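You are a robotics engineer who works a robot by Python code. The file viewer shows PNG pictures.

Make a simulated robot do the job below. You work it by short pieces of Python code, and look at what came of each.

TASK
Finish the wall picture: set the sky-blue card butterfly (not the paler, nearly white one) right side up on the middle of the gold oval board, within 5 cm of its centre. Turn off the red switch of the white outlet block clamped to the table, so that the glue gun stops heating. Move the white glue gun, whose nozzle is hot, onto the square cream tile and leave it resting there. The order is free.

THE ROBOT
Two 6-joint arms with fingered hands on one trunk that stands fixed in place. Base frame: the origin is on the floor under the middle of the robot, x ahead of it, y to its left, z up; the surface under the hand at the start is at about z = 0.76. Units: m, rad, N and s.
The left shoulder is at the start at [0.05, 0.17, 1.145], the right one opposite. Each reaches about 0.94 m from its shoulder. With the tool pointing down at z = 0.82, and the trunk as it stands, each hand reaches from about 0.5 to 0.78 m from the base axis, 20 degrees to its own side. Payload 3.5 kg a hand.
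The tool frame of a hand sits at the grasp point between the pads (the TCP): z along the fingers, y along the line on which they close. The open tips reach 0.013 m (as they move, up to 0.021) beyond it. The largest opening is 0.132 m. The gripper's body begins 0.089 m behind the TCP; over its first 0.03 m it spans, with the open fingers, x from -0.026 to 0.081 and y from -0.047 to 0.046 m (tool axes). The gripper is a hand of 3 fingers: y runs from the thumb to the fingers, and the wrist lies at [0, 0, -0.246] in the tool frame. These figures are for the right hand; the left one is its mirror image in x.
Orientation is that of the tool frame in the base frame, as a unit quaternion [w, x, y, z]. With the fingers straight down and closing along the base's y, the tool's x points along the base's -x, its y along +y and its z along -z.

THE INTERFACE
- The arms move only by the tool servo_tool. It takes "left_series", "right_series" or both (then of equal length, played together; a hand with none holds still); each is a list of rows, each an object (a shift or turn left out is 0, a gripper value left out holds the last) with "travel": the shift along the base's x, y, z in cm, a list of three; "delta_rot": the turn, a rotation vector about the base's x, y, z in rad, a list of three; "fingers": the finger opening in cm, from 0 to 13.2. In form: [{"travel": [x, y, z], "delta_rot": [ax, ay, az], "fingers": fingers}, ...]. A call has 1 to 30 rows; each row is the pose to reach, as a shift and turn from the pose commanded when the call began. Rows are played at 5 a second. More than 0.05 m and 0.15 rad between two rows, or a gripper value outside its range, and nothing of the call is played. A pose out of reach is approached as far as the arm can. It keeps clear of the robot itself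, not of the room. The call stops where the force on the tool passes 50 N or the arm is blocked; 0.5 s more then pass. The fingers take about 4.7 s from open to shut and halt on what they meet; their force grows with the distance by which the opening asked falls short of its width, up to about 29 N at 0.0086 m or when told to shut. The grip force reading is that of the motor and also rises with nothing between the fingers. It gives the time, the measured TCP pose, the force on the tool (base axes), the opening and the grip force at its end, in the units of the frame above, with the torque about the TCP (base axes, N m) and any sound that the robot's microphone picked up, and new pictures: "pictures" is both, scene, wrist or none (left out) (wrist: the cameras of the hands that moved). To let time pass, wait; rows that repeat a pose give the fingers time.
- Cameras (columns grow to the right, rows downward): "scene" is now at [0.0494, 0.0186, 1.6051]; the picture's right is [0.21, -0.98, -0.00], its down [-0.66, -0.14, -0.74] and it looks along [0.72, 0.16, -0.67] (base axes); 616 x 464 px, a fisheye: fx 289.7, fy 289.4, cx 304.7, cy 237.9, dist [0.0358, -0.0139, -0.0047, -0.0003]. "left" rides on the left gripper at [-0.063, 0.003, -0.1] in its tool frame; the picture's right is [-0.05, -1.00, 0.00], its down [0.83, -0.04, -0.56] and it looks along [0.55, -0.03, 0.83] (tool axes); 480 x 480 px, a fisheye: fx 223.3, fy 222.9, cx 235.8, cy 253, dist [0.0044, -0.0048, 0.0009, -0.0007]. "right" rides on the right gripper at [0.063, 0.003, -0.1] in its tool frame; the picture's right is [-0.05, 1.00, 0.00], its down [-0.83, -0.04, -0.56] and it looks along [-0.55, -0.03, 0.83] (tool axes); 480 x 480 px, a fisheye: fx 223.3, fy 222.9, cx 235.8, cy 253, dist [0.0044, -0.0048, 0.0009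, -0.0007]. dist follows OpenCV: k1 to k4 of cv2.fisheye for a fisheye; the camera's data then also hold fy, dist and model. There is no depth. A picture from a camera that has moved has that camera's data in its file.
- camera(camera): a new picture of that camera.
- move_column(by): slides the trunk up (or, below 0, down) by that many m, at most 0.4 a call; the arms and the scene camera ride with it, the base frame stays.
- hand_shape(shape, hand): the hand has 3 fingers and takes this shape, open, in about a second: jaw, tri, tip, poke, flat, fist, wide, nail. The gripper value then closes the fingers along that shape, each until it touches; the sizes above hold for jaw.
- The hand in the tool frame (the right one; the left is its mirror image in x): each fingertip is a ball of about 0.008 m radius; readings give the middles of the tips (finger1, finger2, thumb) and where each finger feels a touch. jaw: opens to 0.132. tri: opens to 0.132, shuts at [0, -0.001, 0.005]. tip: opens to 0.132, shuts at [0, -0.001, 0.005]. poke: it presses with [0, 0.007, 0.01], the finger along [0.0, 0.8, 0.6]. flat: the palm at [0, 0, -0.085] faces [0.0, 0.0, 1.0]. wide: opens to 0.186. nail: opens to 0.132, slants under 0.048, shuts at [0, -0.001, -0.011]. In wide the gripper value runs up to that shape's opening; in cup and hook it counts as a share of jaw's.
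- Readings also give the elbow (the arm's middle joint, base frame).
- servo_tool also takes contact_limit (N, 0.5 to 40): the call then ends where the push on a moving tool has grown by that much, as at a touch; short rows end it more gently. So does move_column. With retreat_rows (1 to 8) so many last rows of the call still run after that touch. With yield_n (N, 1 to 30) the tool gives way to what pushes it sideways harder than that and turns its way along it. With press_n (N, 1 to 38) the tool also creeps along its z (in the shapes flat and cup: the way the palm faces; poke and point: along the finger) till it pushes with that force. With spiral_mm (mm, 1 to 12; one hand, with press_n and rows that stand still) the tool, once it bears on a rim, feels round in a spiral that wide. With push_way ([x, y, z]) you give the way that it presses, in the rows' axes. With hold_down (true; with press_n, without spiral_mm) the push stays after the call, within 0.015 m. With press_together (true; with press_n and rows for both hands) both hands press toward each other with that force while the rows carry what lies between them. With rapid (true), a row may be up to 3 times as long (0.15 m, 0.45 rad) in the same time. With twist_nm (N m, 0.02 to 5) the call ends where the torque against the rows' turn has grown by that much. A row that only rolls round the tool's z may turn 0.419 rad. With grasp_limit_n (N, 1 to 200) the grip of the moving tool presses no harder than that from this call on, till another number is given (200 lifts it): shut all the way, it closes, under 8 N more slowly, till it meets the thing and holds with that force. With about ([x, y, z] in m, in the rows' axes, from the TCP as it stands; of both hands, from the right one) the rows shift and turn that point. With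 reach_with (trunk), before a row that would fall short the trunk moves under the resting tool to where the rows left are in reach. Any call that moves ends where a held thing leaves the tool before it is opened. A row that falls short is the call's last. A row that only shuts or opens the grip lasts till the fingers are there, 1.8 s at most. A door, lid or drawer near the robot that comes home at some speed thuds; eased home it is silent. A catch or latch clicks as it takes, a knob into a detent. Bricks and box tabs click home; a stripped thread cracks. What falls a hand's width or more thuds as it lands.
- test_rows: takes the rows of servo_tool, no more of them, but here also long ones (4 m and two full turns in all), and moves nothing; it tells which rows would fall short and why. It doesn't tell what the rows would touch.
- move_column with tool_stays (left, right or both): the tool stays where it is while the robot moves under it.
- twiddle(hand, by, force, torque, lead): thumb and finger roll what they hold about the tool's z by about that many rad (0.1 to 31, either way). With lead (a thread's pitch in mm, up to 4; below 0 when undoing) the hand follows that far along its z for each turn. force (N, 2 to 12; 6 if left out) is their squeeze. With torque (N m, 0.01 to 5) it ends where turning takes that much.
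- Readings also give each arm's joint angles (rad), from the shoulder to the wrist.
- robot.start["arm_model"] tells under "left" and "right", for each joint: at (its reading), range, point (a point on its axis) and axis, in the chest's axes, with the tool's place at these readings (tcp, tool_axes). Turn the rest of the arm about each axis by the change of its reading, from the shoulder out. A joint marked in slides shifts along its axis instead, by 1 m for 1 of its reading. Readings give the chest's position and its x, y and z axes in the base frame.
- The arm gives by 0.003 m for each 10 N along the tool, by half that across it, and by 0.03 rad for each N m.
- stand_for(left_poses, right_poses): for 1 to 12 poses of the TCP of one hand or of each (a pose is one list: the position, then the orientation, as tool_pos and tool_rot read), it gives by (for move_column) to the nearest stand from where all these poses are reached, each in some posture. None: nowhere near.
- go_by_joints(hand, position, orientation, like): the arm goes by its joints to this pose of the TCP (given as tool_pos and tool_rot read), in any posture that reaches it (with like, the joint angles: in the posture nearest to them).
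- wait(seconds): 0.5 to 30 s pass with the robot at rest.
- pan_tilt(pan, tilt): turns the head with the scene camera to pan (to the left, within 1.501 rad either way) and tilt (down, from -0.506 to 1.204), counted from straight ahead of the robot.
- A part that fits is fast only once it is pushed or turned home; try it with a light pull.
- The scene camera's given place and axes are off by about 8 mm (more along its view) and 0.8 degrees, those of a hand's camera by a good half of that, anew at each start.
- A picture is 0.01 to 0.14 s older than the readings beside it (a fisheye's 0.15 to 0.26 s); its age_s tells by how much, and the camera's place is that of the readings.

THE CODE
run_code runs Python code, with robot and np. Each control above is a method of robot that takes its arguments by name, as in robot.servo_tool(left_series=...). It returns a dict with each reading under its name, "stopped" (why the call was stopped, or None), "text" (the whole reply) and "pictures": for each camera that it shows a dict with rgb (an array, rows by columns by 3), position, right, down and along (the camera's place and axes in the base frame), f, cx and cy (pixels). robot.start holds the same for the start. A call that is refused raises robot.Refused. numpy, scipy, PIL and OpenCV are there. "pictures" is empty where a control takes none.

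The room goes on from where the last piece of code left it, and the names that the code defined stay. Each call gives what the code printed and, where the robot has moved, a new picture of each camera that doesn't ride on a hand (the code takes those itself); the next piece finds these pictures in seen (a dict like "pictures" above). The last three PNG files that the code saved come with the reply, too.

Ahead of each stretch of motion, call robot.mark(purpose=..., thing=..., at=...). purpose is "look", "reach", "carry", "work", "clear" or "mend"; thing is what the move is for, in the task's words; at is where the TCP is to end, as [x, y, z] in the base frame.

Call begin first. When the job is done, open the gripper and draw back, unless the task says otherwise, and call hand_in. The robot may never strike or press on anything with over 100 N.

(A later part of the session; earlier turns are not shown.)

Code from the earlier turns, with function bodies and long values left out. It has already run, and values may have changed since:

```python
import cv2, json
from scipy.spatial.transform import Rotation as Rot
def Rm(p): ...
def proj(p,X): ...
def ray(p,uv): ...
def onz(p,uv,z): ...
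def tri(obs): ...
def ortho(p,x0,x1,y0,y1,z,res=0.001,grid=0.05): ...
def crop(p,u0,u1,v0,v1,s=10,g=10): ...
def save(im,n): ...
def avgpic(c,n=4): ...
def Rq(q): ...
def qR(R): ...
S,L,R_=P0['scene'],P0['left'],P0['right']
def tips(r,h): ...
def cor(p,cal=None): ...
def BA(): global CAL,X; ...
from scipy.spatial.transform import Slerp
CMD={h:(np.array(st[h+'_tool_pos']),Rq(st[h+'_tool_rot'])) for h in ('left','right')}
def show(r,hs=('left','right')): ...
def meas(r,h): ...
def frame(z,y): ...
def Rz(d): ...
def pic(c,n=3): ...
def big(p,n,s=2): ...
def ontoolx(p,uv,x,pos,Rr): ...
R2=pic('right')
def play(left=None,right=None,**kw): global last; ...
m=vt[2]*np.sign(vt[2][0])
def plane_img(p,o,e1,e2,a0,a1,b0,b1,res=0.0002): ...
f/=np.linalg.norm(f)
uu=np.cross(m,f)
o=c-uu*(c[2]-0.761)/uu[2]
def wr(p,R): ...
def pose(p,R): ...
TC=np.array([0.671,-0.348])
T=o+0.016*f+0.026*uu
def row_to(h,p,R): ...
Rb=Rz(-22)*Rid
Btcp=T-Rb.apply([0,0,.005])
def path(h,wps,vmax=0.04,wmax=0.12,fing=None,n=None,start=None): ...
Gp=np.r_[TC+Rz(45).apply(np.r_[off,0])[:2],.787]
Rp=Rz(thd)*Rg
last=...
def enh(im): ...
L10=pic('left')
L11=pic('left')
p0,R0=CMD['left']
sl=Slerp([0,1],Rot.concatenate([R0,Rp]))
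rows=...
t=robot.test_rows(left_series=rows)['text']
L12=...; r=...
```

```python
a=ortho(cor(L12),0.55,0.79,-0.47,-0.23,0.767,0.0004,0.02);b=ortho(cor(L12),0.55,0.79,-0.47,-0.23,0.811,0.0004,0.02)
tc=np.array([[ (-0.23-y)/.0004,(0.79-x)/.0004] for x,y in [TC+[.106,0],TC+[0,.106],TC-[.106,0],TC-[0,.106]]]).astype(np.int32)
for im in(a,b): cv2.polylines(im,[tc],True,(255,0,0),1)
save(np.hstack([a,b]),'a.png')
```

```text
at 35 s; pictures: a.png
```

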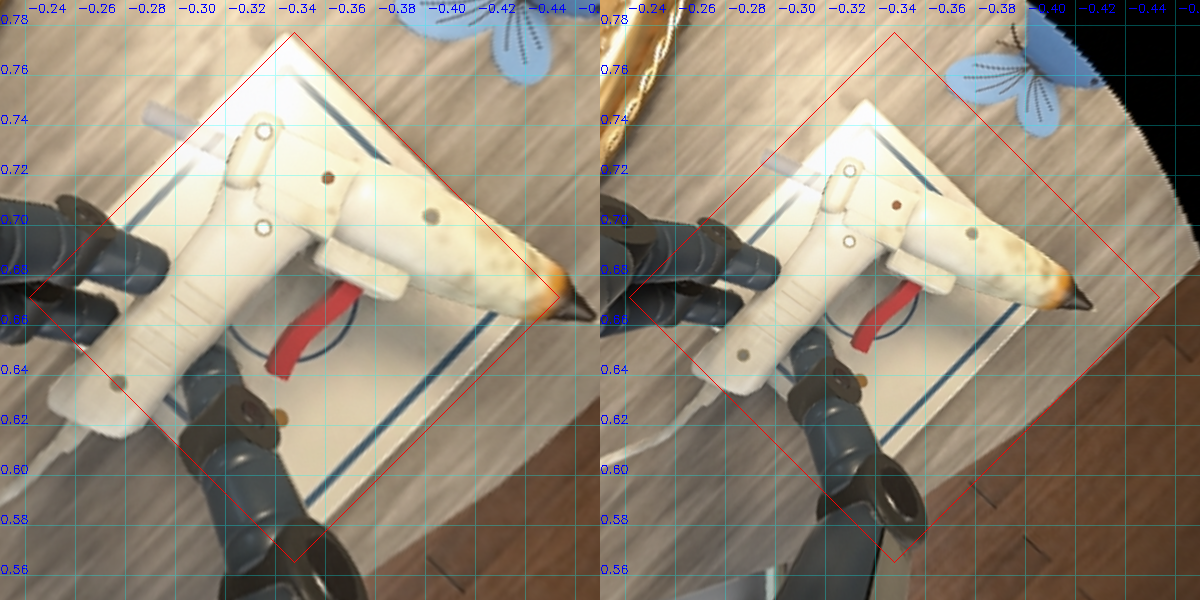

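```python
rows=[{'travel':[0.1*min(1,i/2),-0.3*min(1,i/2),-d]} for i,d in zip(range(1,20),[0.5,1.0,1.5,2.0,2.4,2.7,2.95,3.15,3.35,3.55,3.75])]
r=play(left=rows,contact_limit=3.5)
print(tips(r,'left'))
L13=pic('left');big(L13,'a.png')
```

```text
left err [-0.0004 -0.0014  0.0079] 0.0039
t 37.4 stopped stopped in row 11 (left hand): the force on the tool changed by as much as was asked; the commanded pose now lies on the row's line, as far along as the tool got
  left_tool_pos [0.6606, -0.3047, 0.7858]
  left_tool_rot [0.168, 0.342, 0.924, -0.031]
  left_contact_force [-0.4, -0.1, 0.7]
  left_ft_torque [-0.01, -0.06, -0.02]
  left_grip_width 0.0204
  left_gripper_force 29.0
  left_shape jaw
  left_fingertips [[-0.0126, 0.0172, 0.0049], [0.0122, 0.0198, 0.0055], [-0.0001, -0.0167, 0.0037]]
  left_touch [[-0.0118, 0.0133, 0.0054], [0.0123, 0.0157, 0.004], [-0.0006, -0.0114, 0.0046]]
  left_joint angles [-0.674, 1.62, 0.0, 0.271, -0.045, -1.279, 1.541]
  left_elbow [0.5088, -0.1986, 1.0128]
  left joints allow a turn about the tool's z of [4.538, -1.396]
  trunk travel left (down, up) [-0.469, 0.241]
  chest position [0.0006, -0.0002, 0.9821]
  head pan, tilt [0.211, 0.738]
  stopped in row 11 (left hand) the force on the tool changed by as much as was asked; the commanded pose now lies on the row's line, as far along as the tool got
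[[ 0.68200913 -0.30023352  0.78635657]
 [ 0.66625501 -0.28293326  0.77771545]
 [ 0.65101188 -0.31816036  0.78138676]]
at 37 s; pictures: scene, a.png
```

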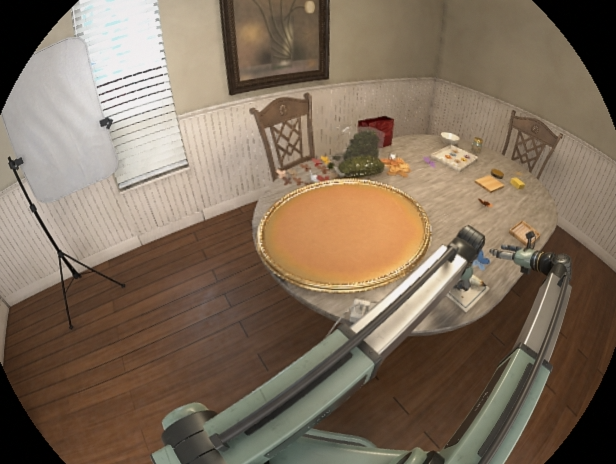

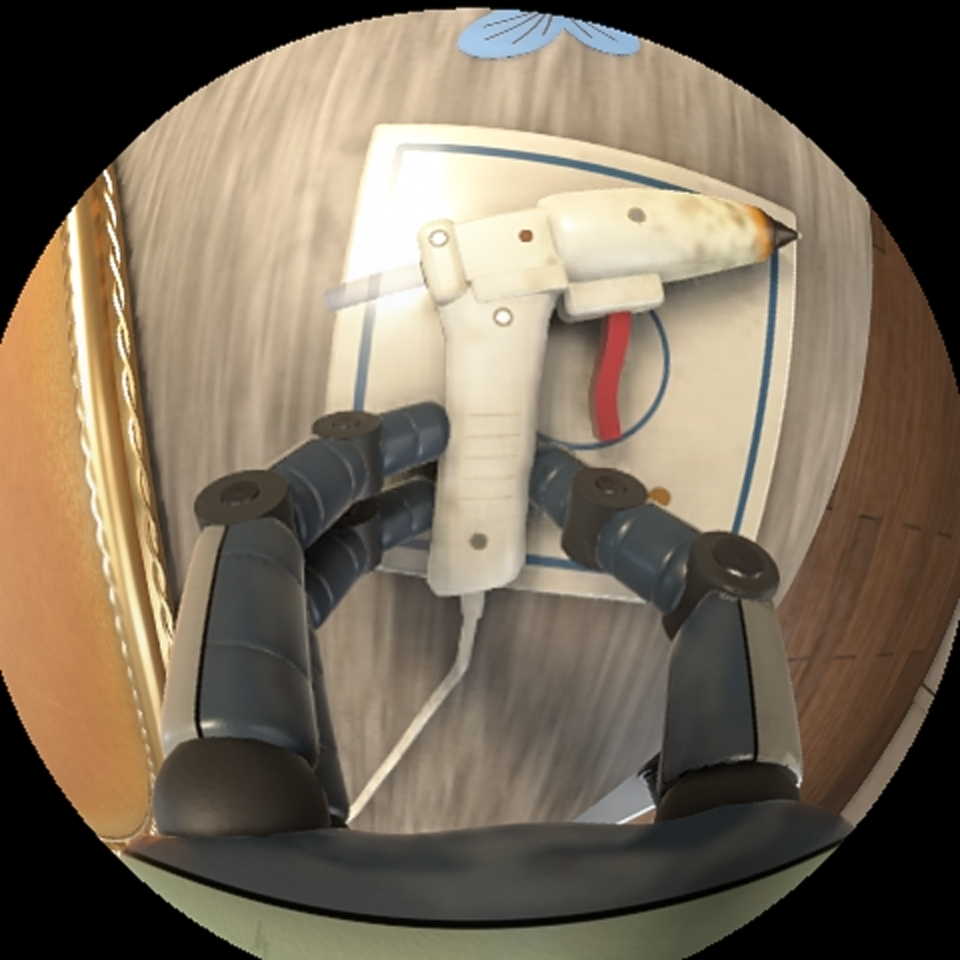

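```python
park=np.array([0.57,0.25,0.94])
robot.mark(purpose='clear',thing='white glue gun',at=park.tolist())
p0,R0=CMD['left']
rows=[{'fingers':4.4}]+path('left',[(p0+[-0.005,0.005,0.02],R0),(p0+[-0.018,0.02,0.065],R0)],vmax=0.018)
t=robot.test_rows(left_series=rows)['text'];print(len(rows),t)
if t.startswith('every'):
    r=play(left=rows)
    L14=pic('left');big(L14,'a.png')
    if not r['stopped'] and 'left_touch' not in r:
        r=play(left=path('left',[(np.array([0.615,-0.12,0.915]),R0),(park,R0)],vmax=0.042))
        L15=pic('left');big(L15,'b.png')
        S15=pic('scene');save(crop(S15,240,540,160,380,4,20),'c.png')
```

```text
7 every row is in reach
left fingertips at the last pose, as now bent (base frame): [[0.664, -0.279, 0.849], [0.649, -0.262, 0.842], [0.633, -0.298, 0.844]]
left err [ 0.0002  0.003  -0.0031] 0.0
t 40.1 stopped None
  left_tool_pos [0.6428, -0.2817, 0.8477]
  left_tool_rot [0.168, 0.342, 0.924, -0.031]
  left_contact_force [-0.4, -0.4, -0.8]
  left_ft_torque [-0.01, 0.01, 0.02]
  left_grip_width 0.0449
  left_gripper_force 0.0
  left_shape jaw
  left_fingertips [[-0.0113, 0.0305, 0.0055], [0.0117, 0.0317, 0.0048], [0.0005, -0.031, 0.0038]]
  left_joint angles [-0.665, 1.717, 0.0, 0.251, -0.042, -1.377, 1.529]
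  left_elbow [0.4926, -0.1781, 1.0668]
  left joints allow a turn about the tool's z of [4.538, -1.396]
  trunk travel left (down, up) [-0.469, 0.241]
  chest position [0.0006, -0.0002, 0.9821]
  head pan, tilt [0.211, 0.738]
left err [-0.0001 -0.0011  0.0024] 0.0
t 44.3 stopped None
  left_tool_pos [0.5699, 0.2489, 0.9424]
  left_tool_rot [0.168, 0.342, 0.924, -0.031]
  left_contact_force [0.2, 0.8, 0.6]
  left_ft_torque [-0.01, 0.02, 0.02]
  left_grip_width 0.0449
  left_gripper_force 0.1
  left_shape jaw
  left_fingertips [[-0.0113, 0.0305, 0.0055], [0.0117, 0.0317, 0.0048], [0.0005, -0.031, 0.0038]]
  left_joint angles [0.264, 1.96, 0.0, 0.084, 0.248, -1.714, 0.663]
  left_elbow [0.4093, 0.2644, 1.1357]
  left joints allow a turn about the tool's z of [3.665, -2.269]
  trunk travel left (down, up) [-0.469, 0.241]
  chest position [0.0004, -0.0001, 0.9837]
  head pan, tilt [0.211, 0.738]
at 44 s; pictures: scene, a.png, b.png, c.png
```

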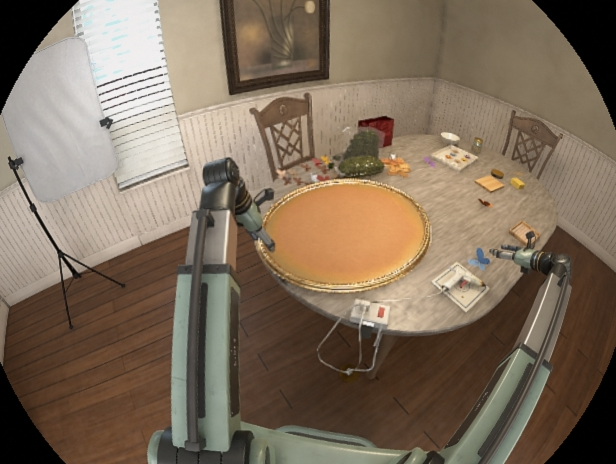

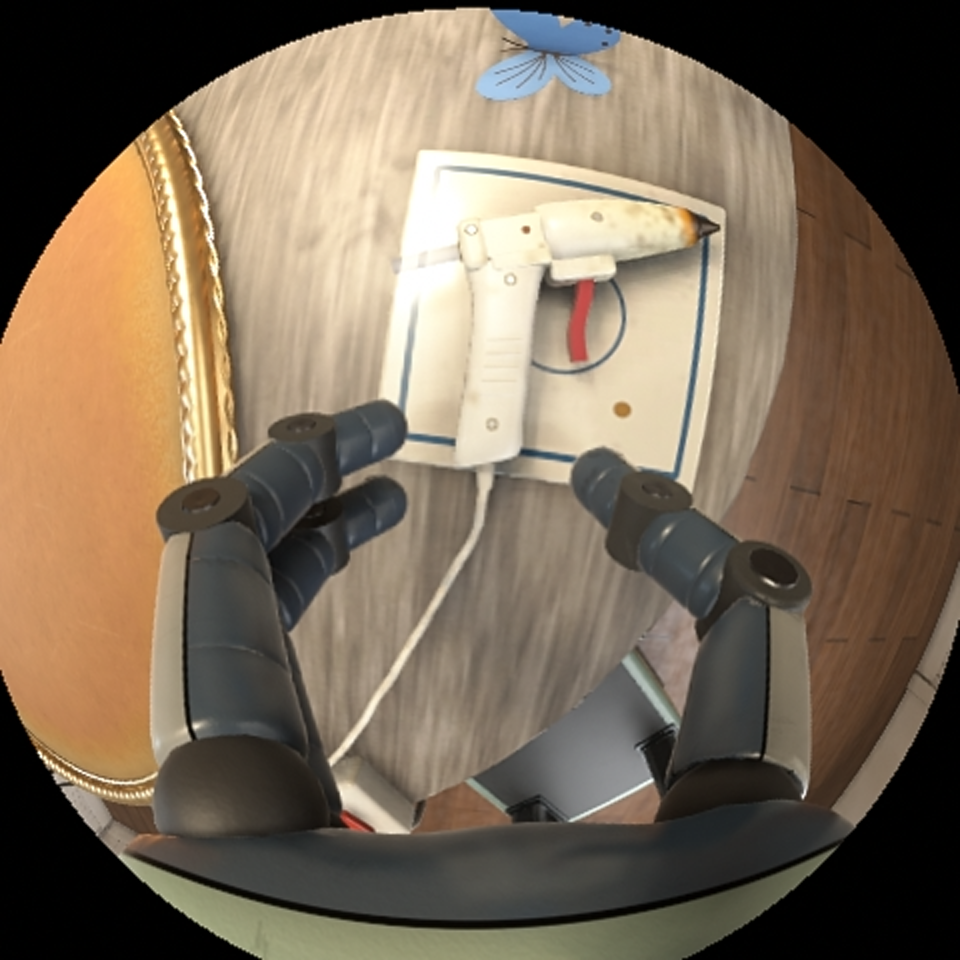

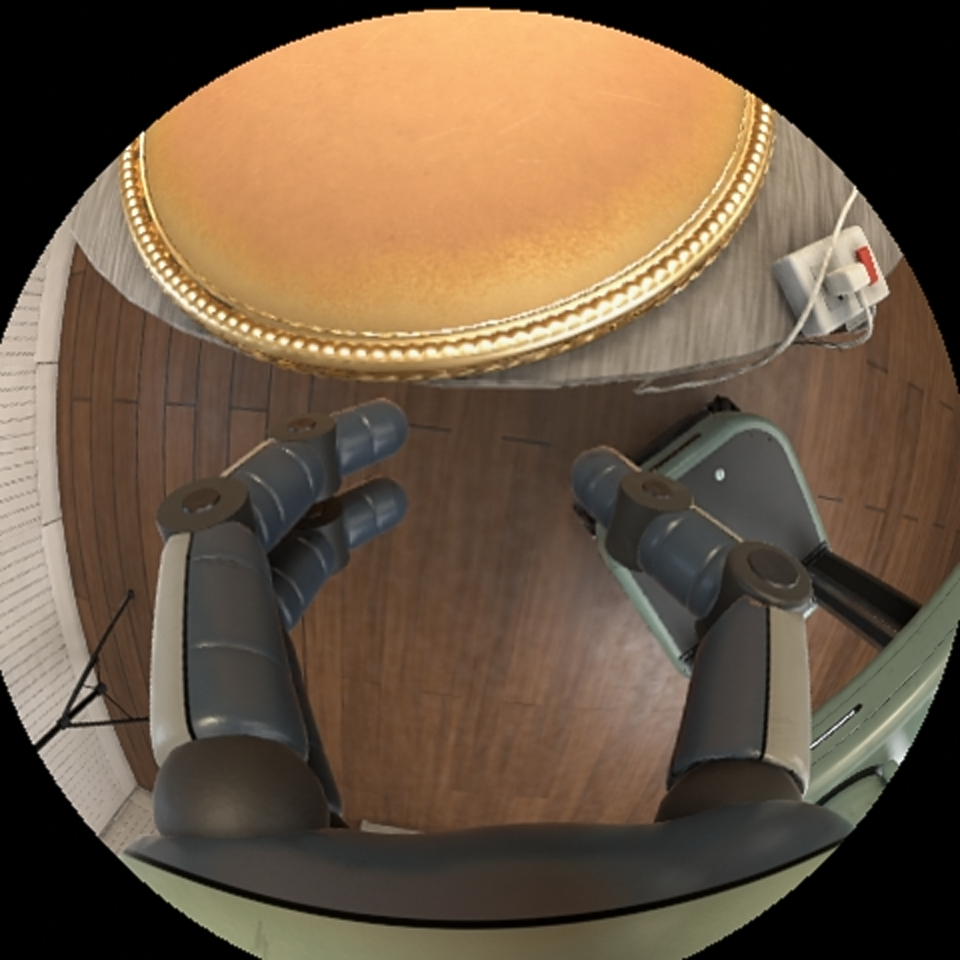

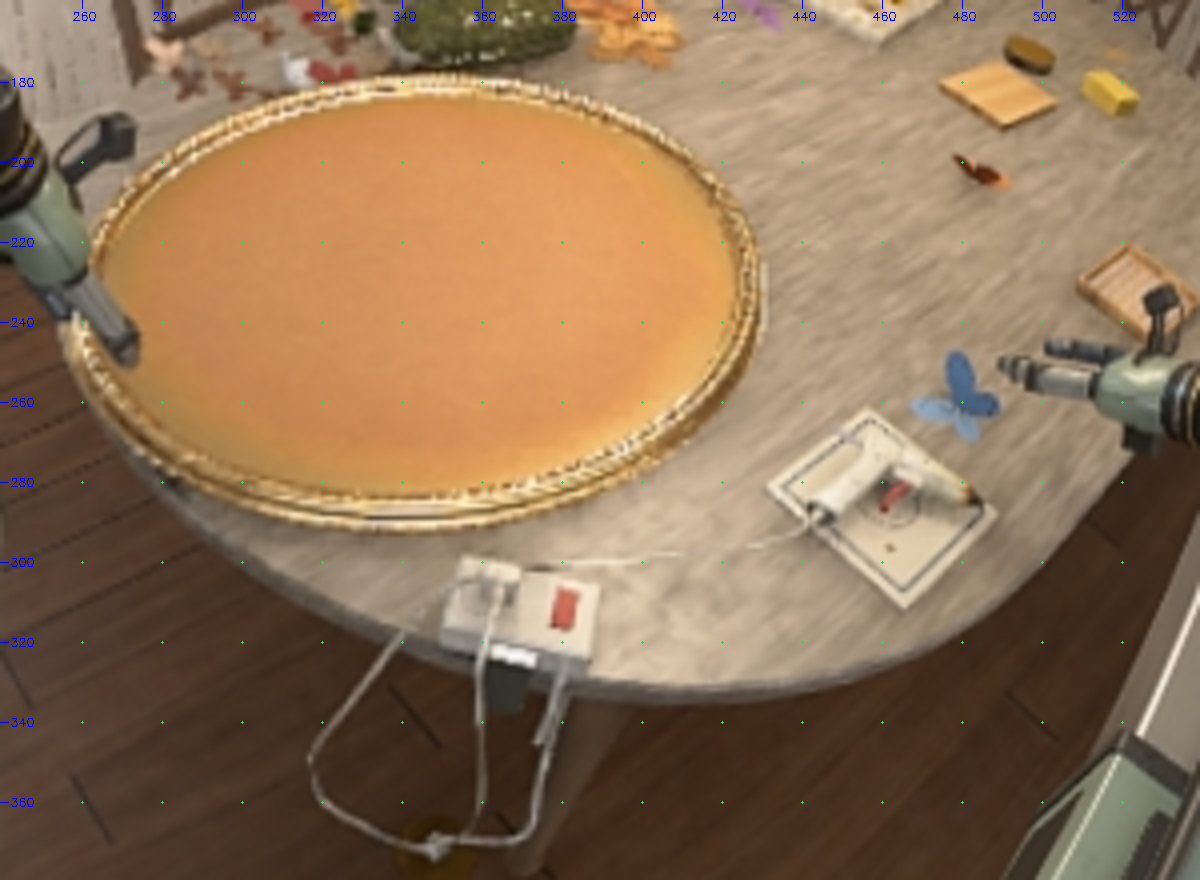

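```python
R15=pic('right');CMD['right']=meas(last,'right')
def ell(cs,ct,a,b,ang):
    t=np.linspace(0,2*np.pi,40);x=a*np.cos(t);y=b*np.sin(t);A=np.radians(ang)
    return np.c_[cs+x*np.cos(A)-y*np.sin(A),ct+x*np.sin(A)+y*np.cos(A)]
W=np.vstack([ell(.014,.022,.027,.0135,52),ell(-.016,.014,.019,.012,145)])
def overlay(p,box,s,P3,cols):
    im=crop(p,*box,s)
    for Xs,c in zip(P3,cols):
        for uv in proj(cor(p),np.atleast_2d(Xs)): cv2.circle(im,(int((uv[0]-box[0]+.5)*s),int((uv[1]-box[2]+.5)*s)),2,c,-1)
    return im
nn=np.cross([0,0,1],f)
save(overlay(R15,(185,285,185,295),8,[o+W[:,:1]*f+W[:,1:]*uu,o+W[:,:1]*f+(W[:,1:]+.003)*nn,T],[(255,0,0),(255,255,0),(255,255,255)]),'a.png')
save(np.vstack([np.hstack([plane_img(cor(p),o,f,uu,-.04,.05,-.01,.06) for p in (R_,R2,S15)]),np.hstack([plane_img(cor(p),o,f,nn,-.04,.05,-.01,.06) for p in (R_,R15,L14)])]),'b.png')
save(ortho(cor(S15),0.5,1.3,-0.5,0.45,0.78,0.001,0.1),'c.png')
BC=np.array([0.900,0.059])
cen=o+0.005*f+0.010*nn   # rough middle of the butterfly
for yaw in (-10,-15,-20,-25):
    Rq_=Rz(yaw)*Rb;Tp=np.r_[BC,0]+Rz(yaw-22).apply(T-cen)+[0,0,.7705];tcp=Tp-Rq_.apply([0,0,.005])
    print(yaw,tcp.round(4),wr(tcp,Rq_).round(3),np.linalg.norm(wr(tcp,Rq_)-[.05,-.17,.984]).round(4))
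print(np.linalg.norm(wr(Btcp,Rb)-[.05,-.17,.984]),Btcp+Rb.apply(last['right_fingertips']))
```

```text
-10 [0.9101 0.0464 0.7988] [ 0.713 -0.025  0.927] 0.6809
-15 [0.909  0.0455 0.7988] [ 0.706 -0.008  0.927] 0.6783
-20 [0.9078 0.0448 0.7988] [0.701 0.009 0.927] 0.6777
-25 [0.9065 0.0442 0.7988] [0.698 0.027 0.927] 0.6791
0.6926975570932001 [[ 0.83145405 -0.46314251  0.79168322]
 [ 0.81948778 -0.46495116  0.77175642]
 [ 0.80165543 -0.41319813  0.79252109]]
at 44 s; pictures: a.png, b.png, c.png
```

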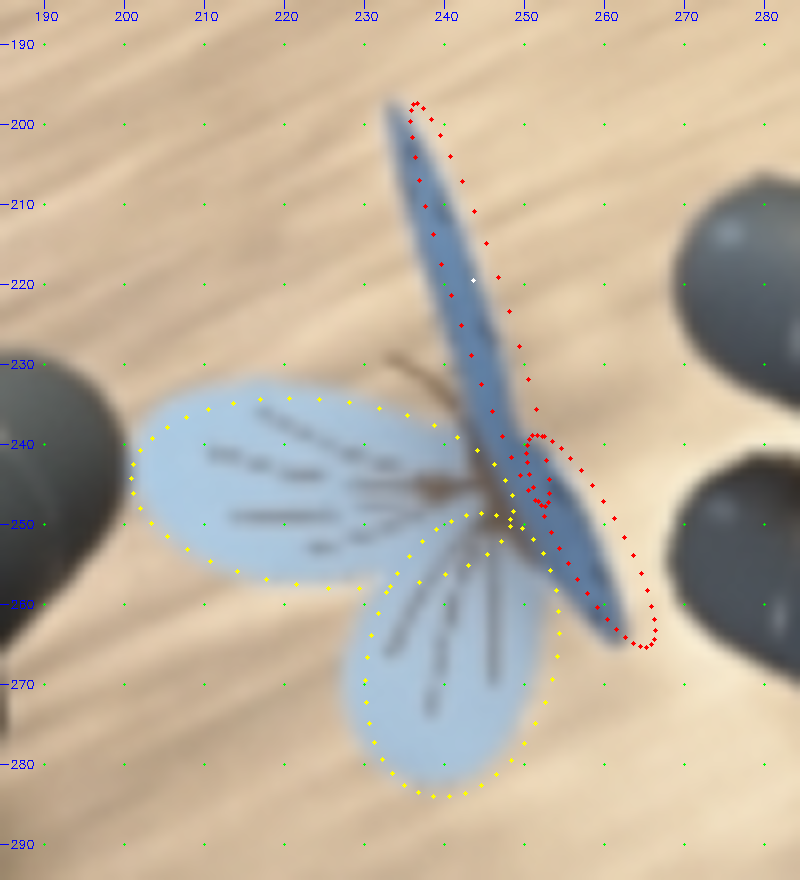

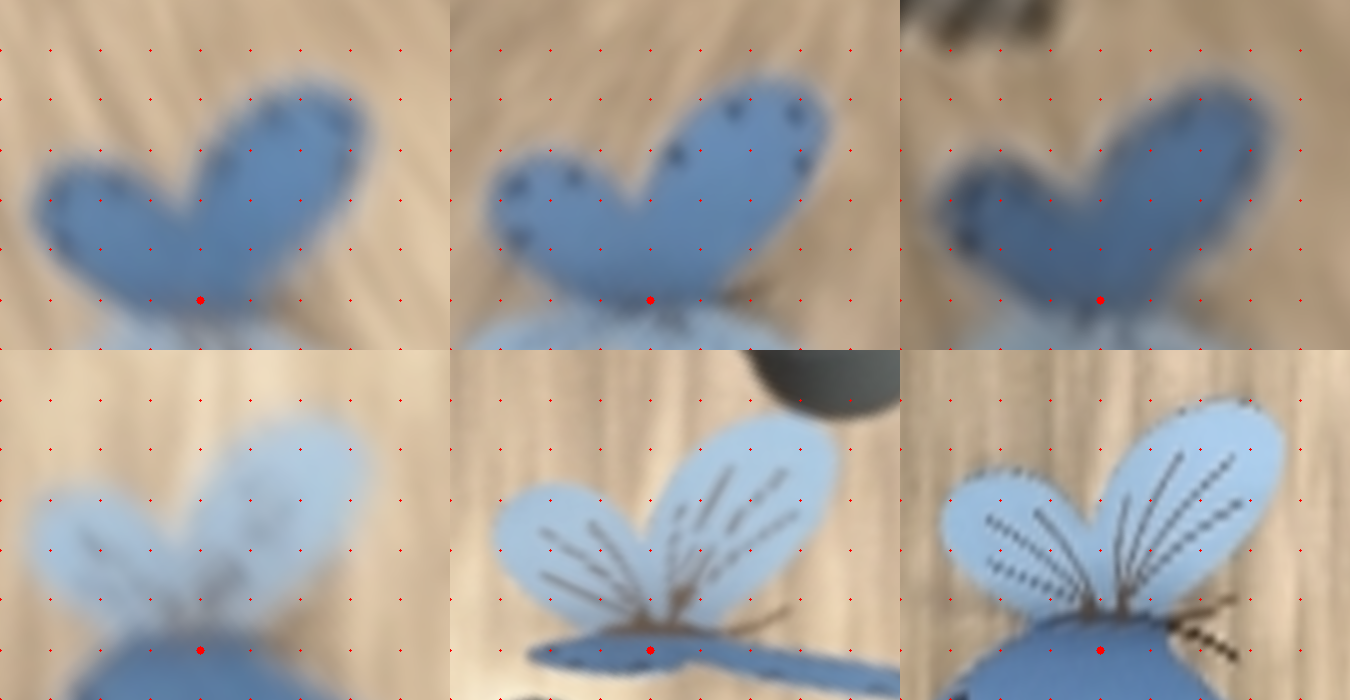

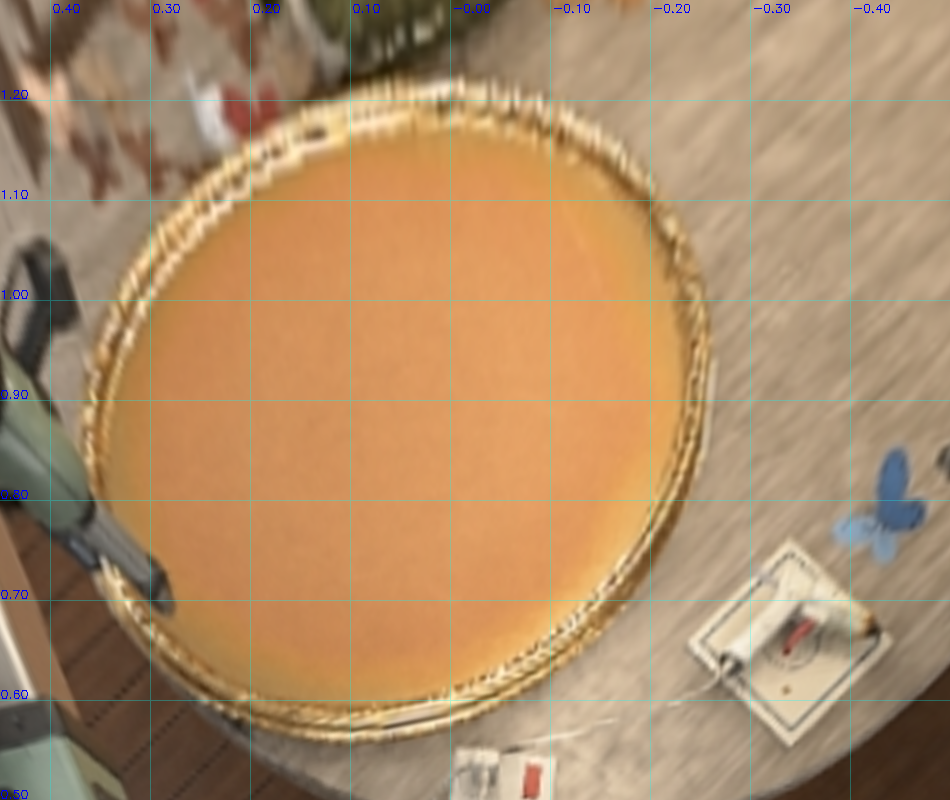

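```python
BC=np.array([0.897,0.057])
T2=T+0.002*nn;Btcp=T2-Rb.apply([0,0,.0045])
robot.mark(purpose='reach',thing='sky-blue card butterfly',at=Btcp.tolist())
rows=path('right',[(Btcp+[-0.012,-0.008,0.025],Rb),(Btcp,Rb)],vmax=0.013,fing=3.2)
t=robot.test_rows(right_series=rows)['text'];print(len(rows),t)
if t.startswith('every'):
    r=play(right=rows)
    tp=tips(r,'right');print(tp,np.c_[(tp-o)@f,(tp-o)@uu,(tp-o)@m].round(4))
    R16=pic('right');big(R16,'a.png');save(crop(R16,170,320,170,330,6),'b.png')
    S16=pic('scene');save(crop(S16,440,540,220,310,9),'c.png')
```

```text
9 every row is in reach
right fingertips at the last pose, as now bent (base frame): [[0.831, -0.461, 0.792], [0.818, -0.464, 0.772], [0.801, -0.412, 0.792]]
right err [-0.0002  0.0001  0.0011] 0.006
t 46.4 stopped None
  right_tool_pos [0.8092, -0.4392, 0.7901]
  right_tool_rot [-0.173, 0.861, 0.143, 0.456]
  right_contact_force [0.0, 0.3, -0.8]
  right_ft_torque [-0.03, 0.02, 0.01]
  right_grip_width 0.0306
  right_gripper_force 0.1
  right_shape tip
  right_fingertips [[0.0121, 0.0247, 0.0066], [-0.0115, 0.0237, 0.006], [-0.0002, -0.0244, 0.0042]]
  right_joint angles [0.574, 1.478, 0.0, 0.272, 1.0, -1.122, 0.372]
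  right_elbow [0.5425, -0.4912, 0.9295]
  right joints allow a turn about the tool's z of [2.618, -3.316]
  trunk travel left (down, up) [-0.469, 0.241]
  chest position [0.0004, -0.0001, 0.9837]
  head pan, tilt [0.211, 0.738]
[[ 0.8306118  -0.45751158  0.79260613]
 [ 0.81694973 -0.45895812  0.77338179]
 [ 0.80232095 -0.41547744  0.79182004]] [[ 0.0139  0.036   0.0236]
 [ 0.0034  0.0155  0.018 ]
 [ 0.0245  0.0271 -0.0252]]
at 46 s; pictures: scene, a.png, b.png, c.png
```

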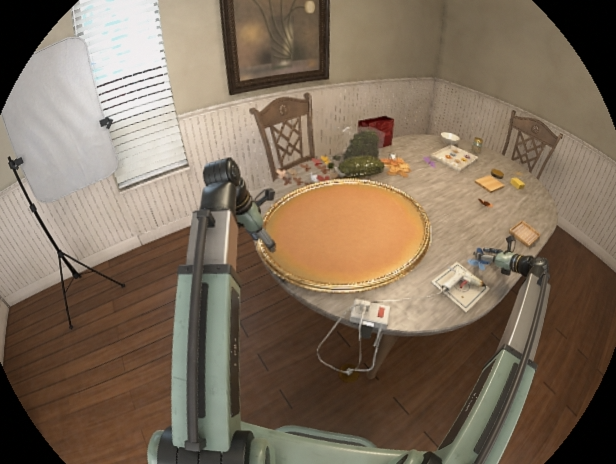

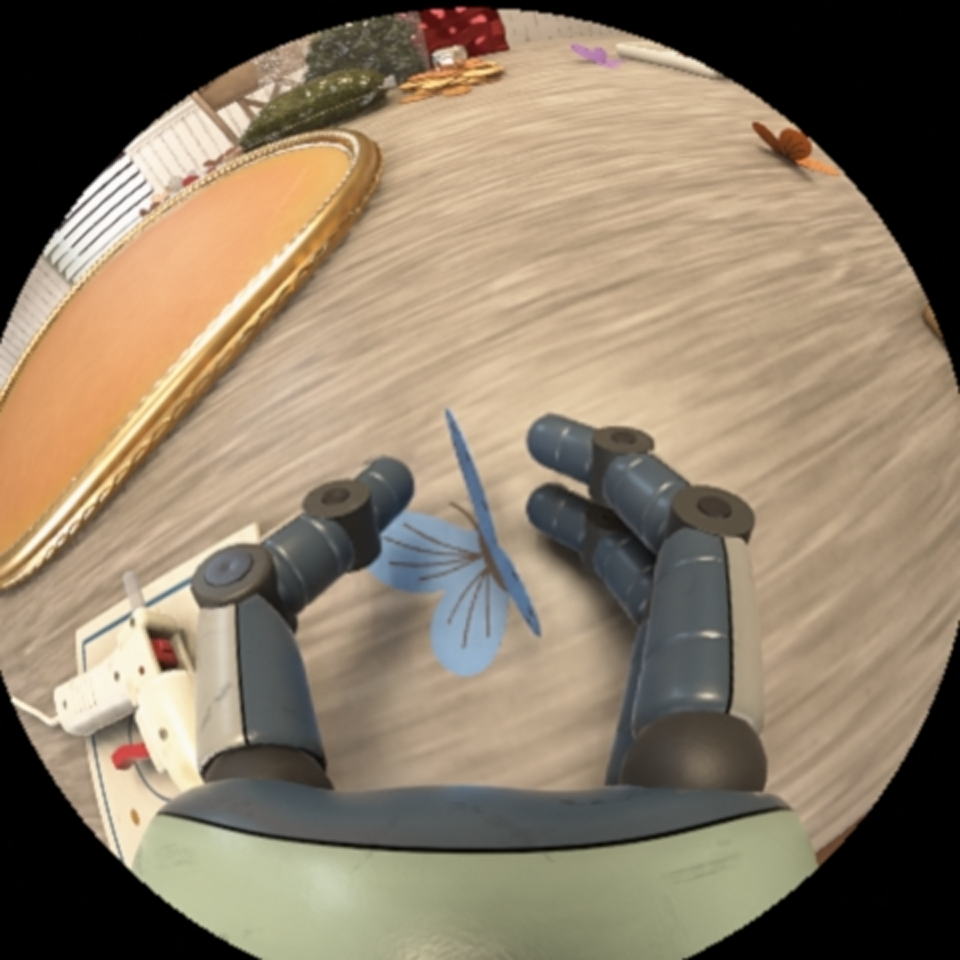

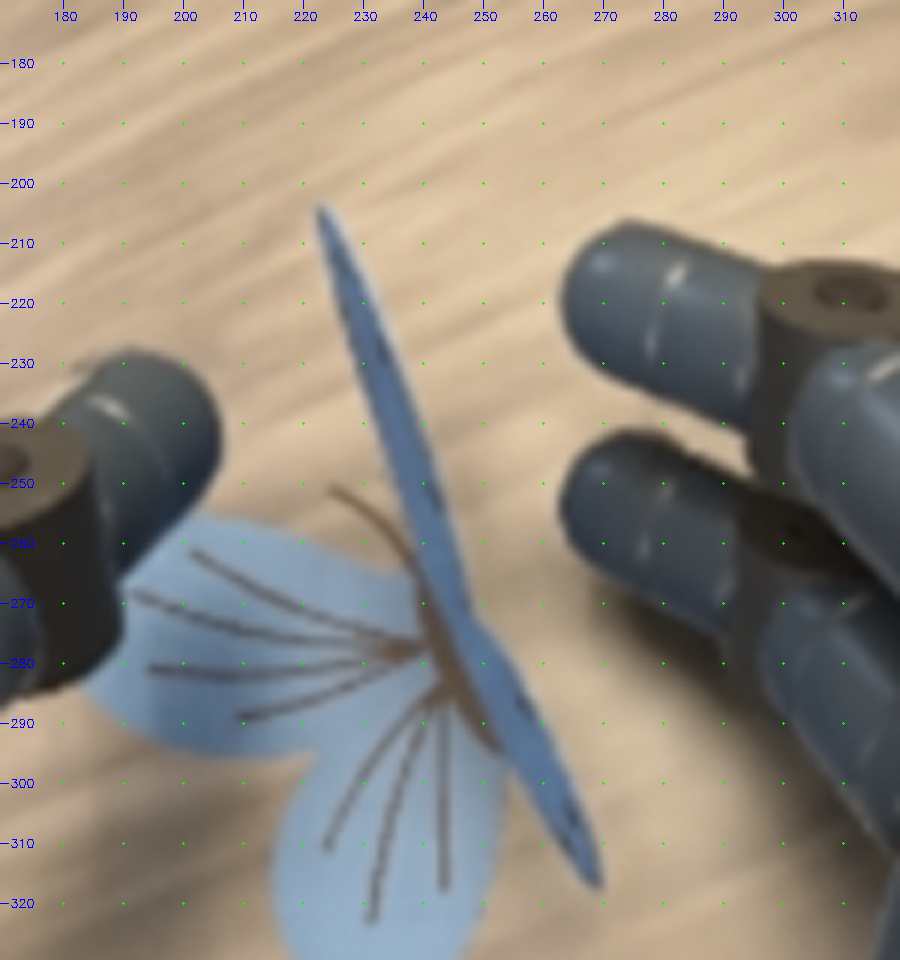

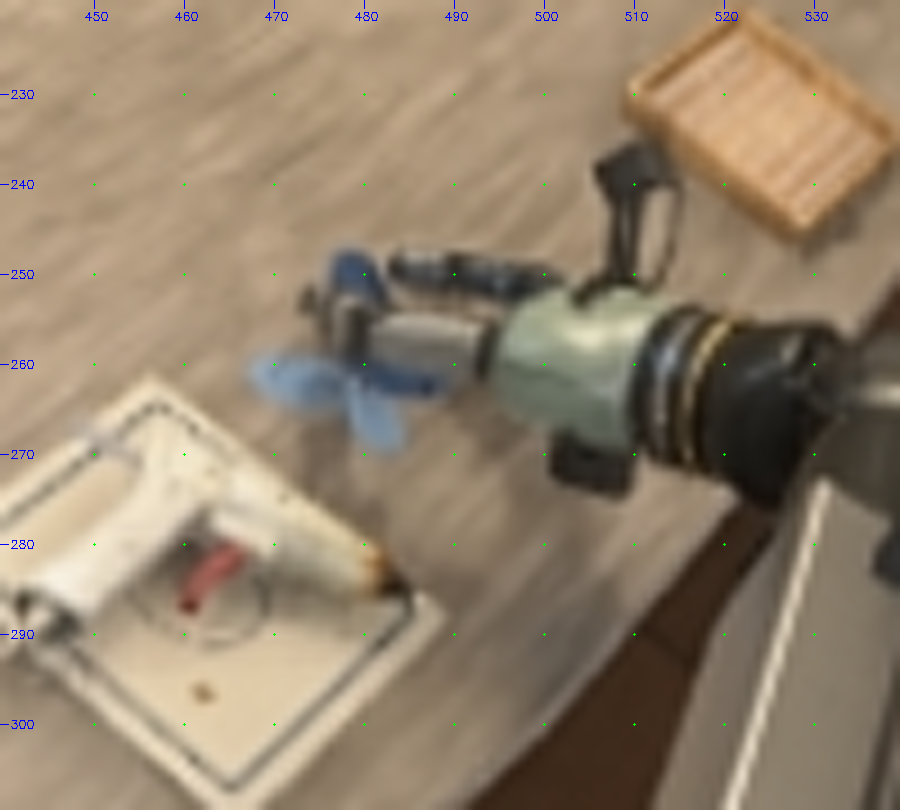

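```python
r=play(right=[{'travel':[0,0,-0.1],'fingers':1.6},{'travel':[0,0,-0.1],'fingers':0}],grasp_limit_n=5)
print(tips(r,'right'));rb=r
R17=pic('right');big(R17,'a.png');save(crop(R17,170,320,170,350,5),'b.png')
S17=pic('scene');save(crop(S17,440,540,220,310,9),'c.png')
```

```text
right err [ 0.0005 -0.      0.0007] 0.006
t 48.3 stopped None
  right_tool_pos [0.8099, -0.4393, 0.7887]
  right_tool_rot [-0.173, 0.861, 0.143, 0.456]
  right_contact_force [0.2, 0.0, -0.3]
  right_ft_torque [-0.02, -0.02, 0.0]
  right_grip_width 0.0
  right_gripper_force 5.0
  right_shape tip
  right_fingertips [[0.0119, 0.0062, 0.0045], [-0.0118, 0.0065, 0.0046], [-0.0002, -0.0082, 0.0039]]
  right_touch [[0.0123, -0.0001, 0.0051], [-0.0126, -0.0007, 0.0055], [0.0001, 0.0, 0.0053]]
  right_joint angles [0.574, 1.477, 0.0, 0.272, 1.002, -1.122, 0.372]
  right_elbow [0.5447, -0.4892, 0.9304]
  right joints allow a turn about the tool's z of [2.618, -3.316]
  trunk travel left (down, up) [-0.469, 0.241]
  chest position [0.0004, -0.0001, 0.9837]
  head pan, tilt [0.211, 0.738]
[[ 0.82218041 -0.44189375  0.79523943]
 [ 0.80950466 -0.44421817  0.7753469 ]
 [ 0.80934769 -0.43027314  0.78786294]]
at 48 s; pictures: scene, a.png, b.png, c.png
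```

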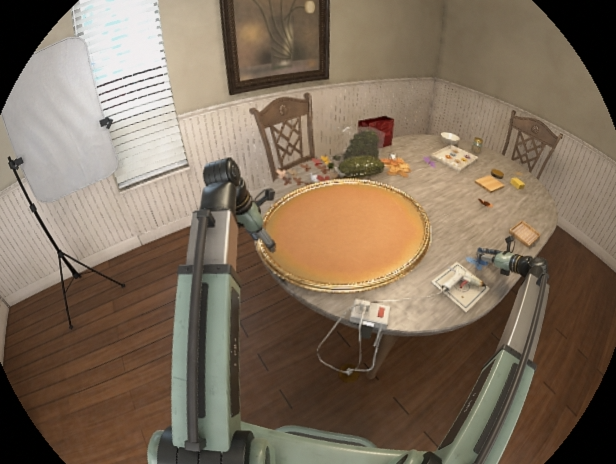

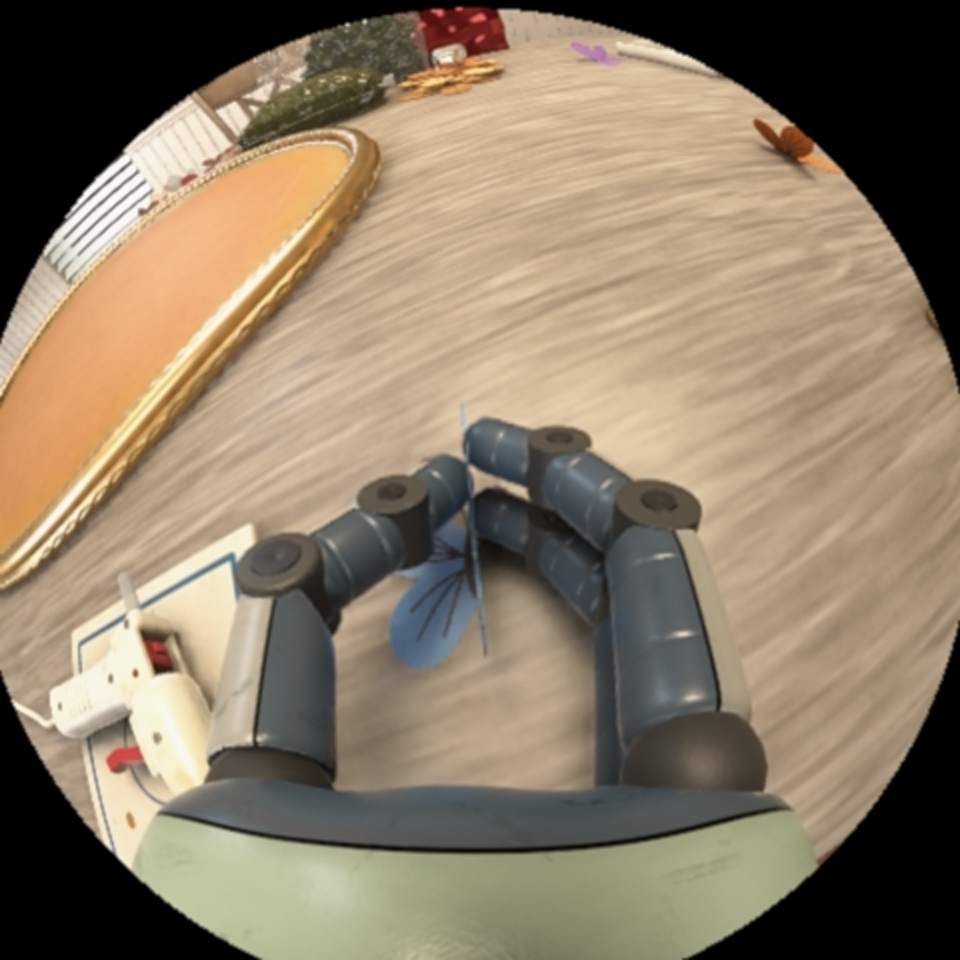

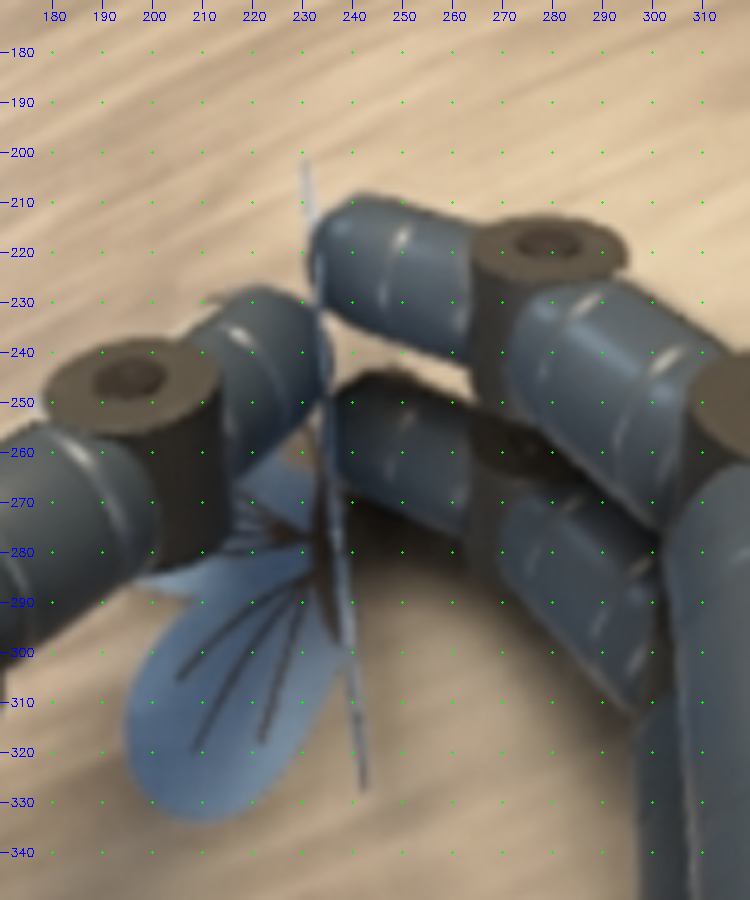

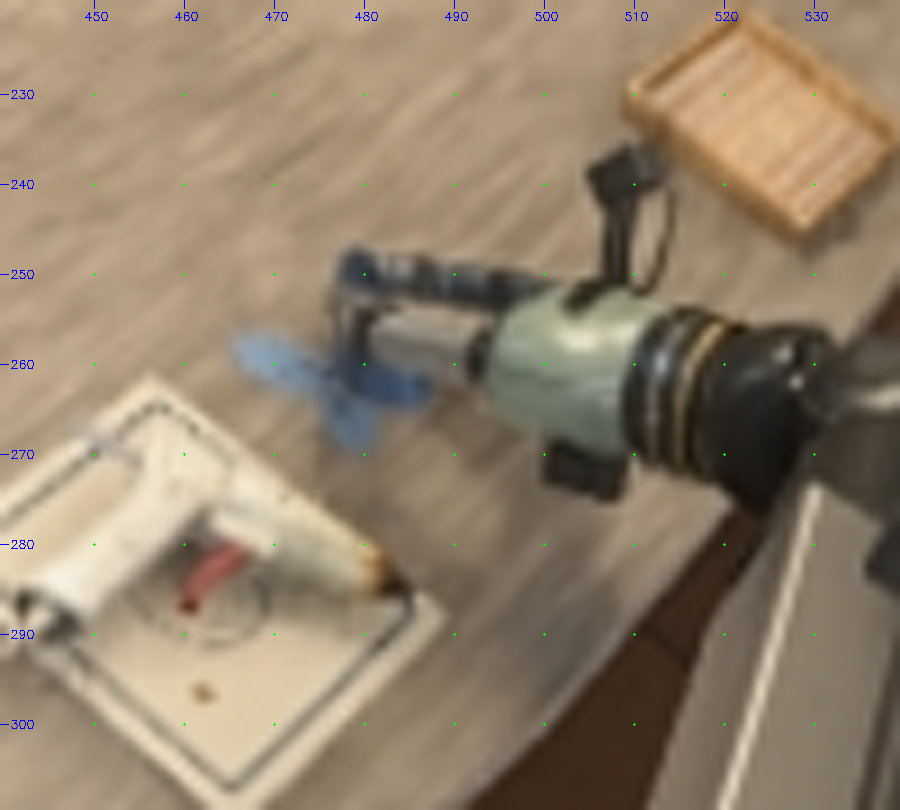

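```python
Bp=np.array([0.908,0.048,0.798]);Rbp=Rz(-10)*Rb
robot.mark(purpose='carry',thing='sky-blue card butterfly',at=Bp.tolist())
p0,R0=CMD['right']
rows=path('right',[(p0+[-0.001,0.002,0.025],R0),(p0+[0.008,0.05,0.075],R0),(np.array([0.87,-0.2,0.875]),Rz(-4)*R0),(Bp+[-0.007,-0.05,0.055],Rz(-9)*R0),(Bp+[0,0,0.018],Rbp)],vmax=0.028)
t=robot.test_rows(right_series=rows)['text'];print(len(rows),t)
if t.startswith('every'):
    r=play(right=rows)
    R18=pic('right');big(R18,'a.png')
    S18=pic('scene');save(crop(S18,310,410,180,270,9),'c.png')
```

```text
22 every row is in reach
right fingertips at the last pose, as now bent (base frame): [[0.921, 0.044, 0.822], [0.907, 0.044, 0.802], [0.91, 0.057, 0.815]]
right err [0.0003 0.     0.0007] 0.0033
t 54.0 stopped None
  right_tool_pos [0.9083, 0.048, 0.8167]
  right_tool_rot [-0.13, 0.869, 0.067, 0.472]
  right_contact_force [-0.7, -1.0, -0.2]
  right_ft_torque [0.02, 0.03, 0.01]
  right_grip_width 0.0
  right_gripper_force 5.0
  right_shape tip
  right_fingertips [[0.0122, 0.0072, 0.0056], [-0.0119, 0.006, 0.0057], [-0.0002, -0.0082, 0.0039]]
  right_touch [[0.0125, 0.0003, 0.0054], [-0.0126, -0.0002, 0.005], [-0.0004, -0.0012, 0.005]]
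  right_joint angles [-0.216, 1.515, 0.0, 0.258, 0.232, -0.506, 1.492]
  right_elbow [0.6137, -0.0471, 0.9523]
  right joints allow a turn about the tool's z of [1.396, -4.538]
  trunk travel left (down, up) [-0.469, 0.241]
  chest position [0.0017, 0.0007, 0.9833]
  head pan, tilt [0.211, 0.738]
at 54 s; pictures: scene, a.png, c.png
```

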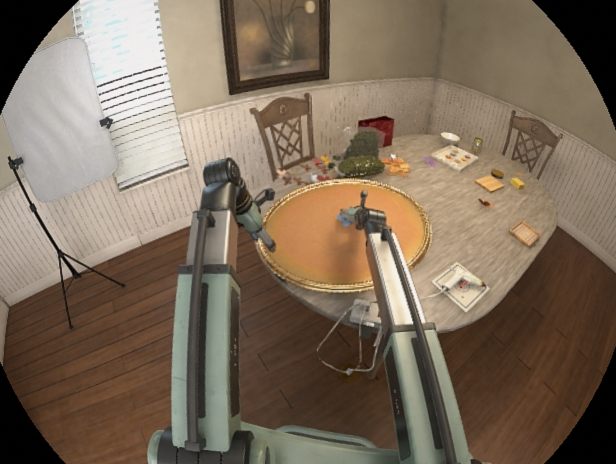

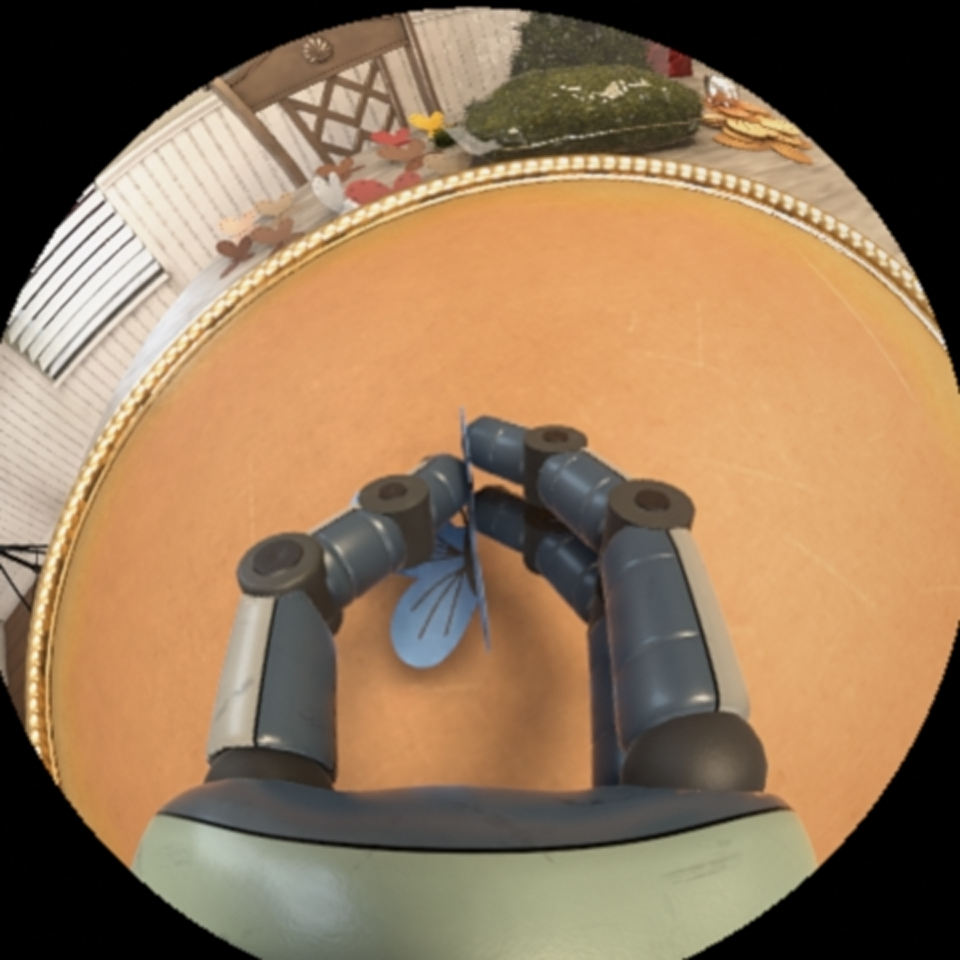

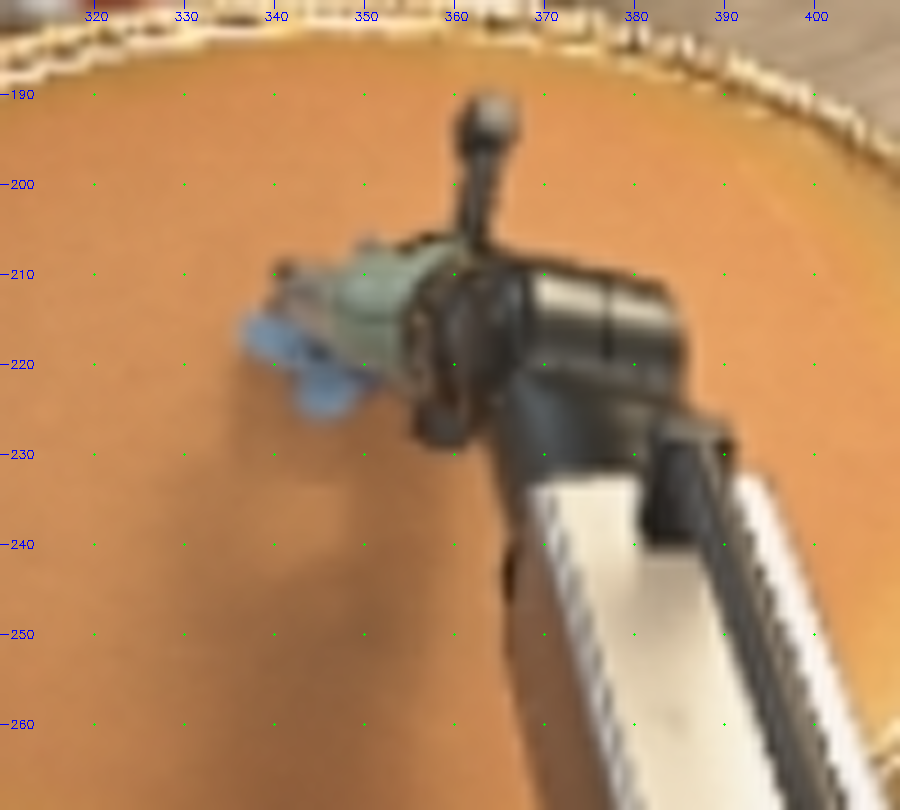

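```python
r=play(right=[{'travel':[0,0,-d]} for d in (0.45,0.9,1.25,1.5,1.7,1.85)],contact_limit=2)
R19=pic('right');big(R19,'a.png');save(np.hstack([crop(p,170,300,170,350,5) for p in (R18,R19)]),'b.png')
```

```text
right err [ 0.0009  0.001  -0.0003] 0.0033
t 55.5 stopped None
  right_tool_pos [0.9089, 0.049, 0.7972]
  right_tool_rot [-0.13, 0.869, 0.067, 0.472]
  right_contact_force [0.5, -0.3, -0.1]
  right_ft_torque [0.0, 0.01, -0.02]
  right_grip_width 0.0
  right_gripper_force 5.0
  right_shape tip
  right_fingertips [[0.0122, 0.0072, 0.0056], [-0.0119, 0.006, 0.0057], [-0.0002, -0.0082, 0.0039]]
  right_touch [[0.0115, 0.0001, 0.0042], [-0.0119, -0.0001, 0.0051], [0.0001, -0.0019, 0.0049]]
  right_joint angles [-0.216, 1.487, 0.0, 0.26, 0.243, -0.482, 1.478]
  right_elbow [0.6142, -0.046, 0.9381]
  right joints allow a turn about the tool's z of [1.396, -4.363]
  trunk travel left (down, up) [-0.469, 0.241]
  chest position [0.0017, 0.0007, 0.9833]
  head pan, tilt [0.211, 0.738]
at 56 s; pictures: scene, a.png, b.png
```

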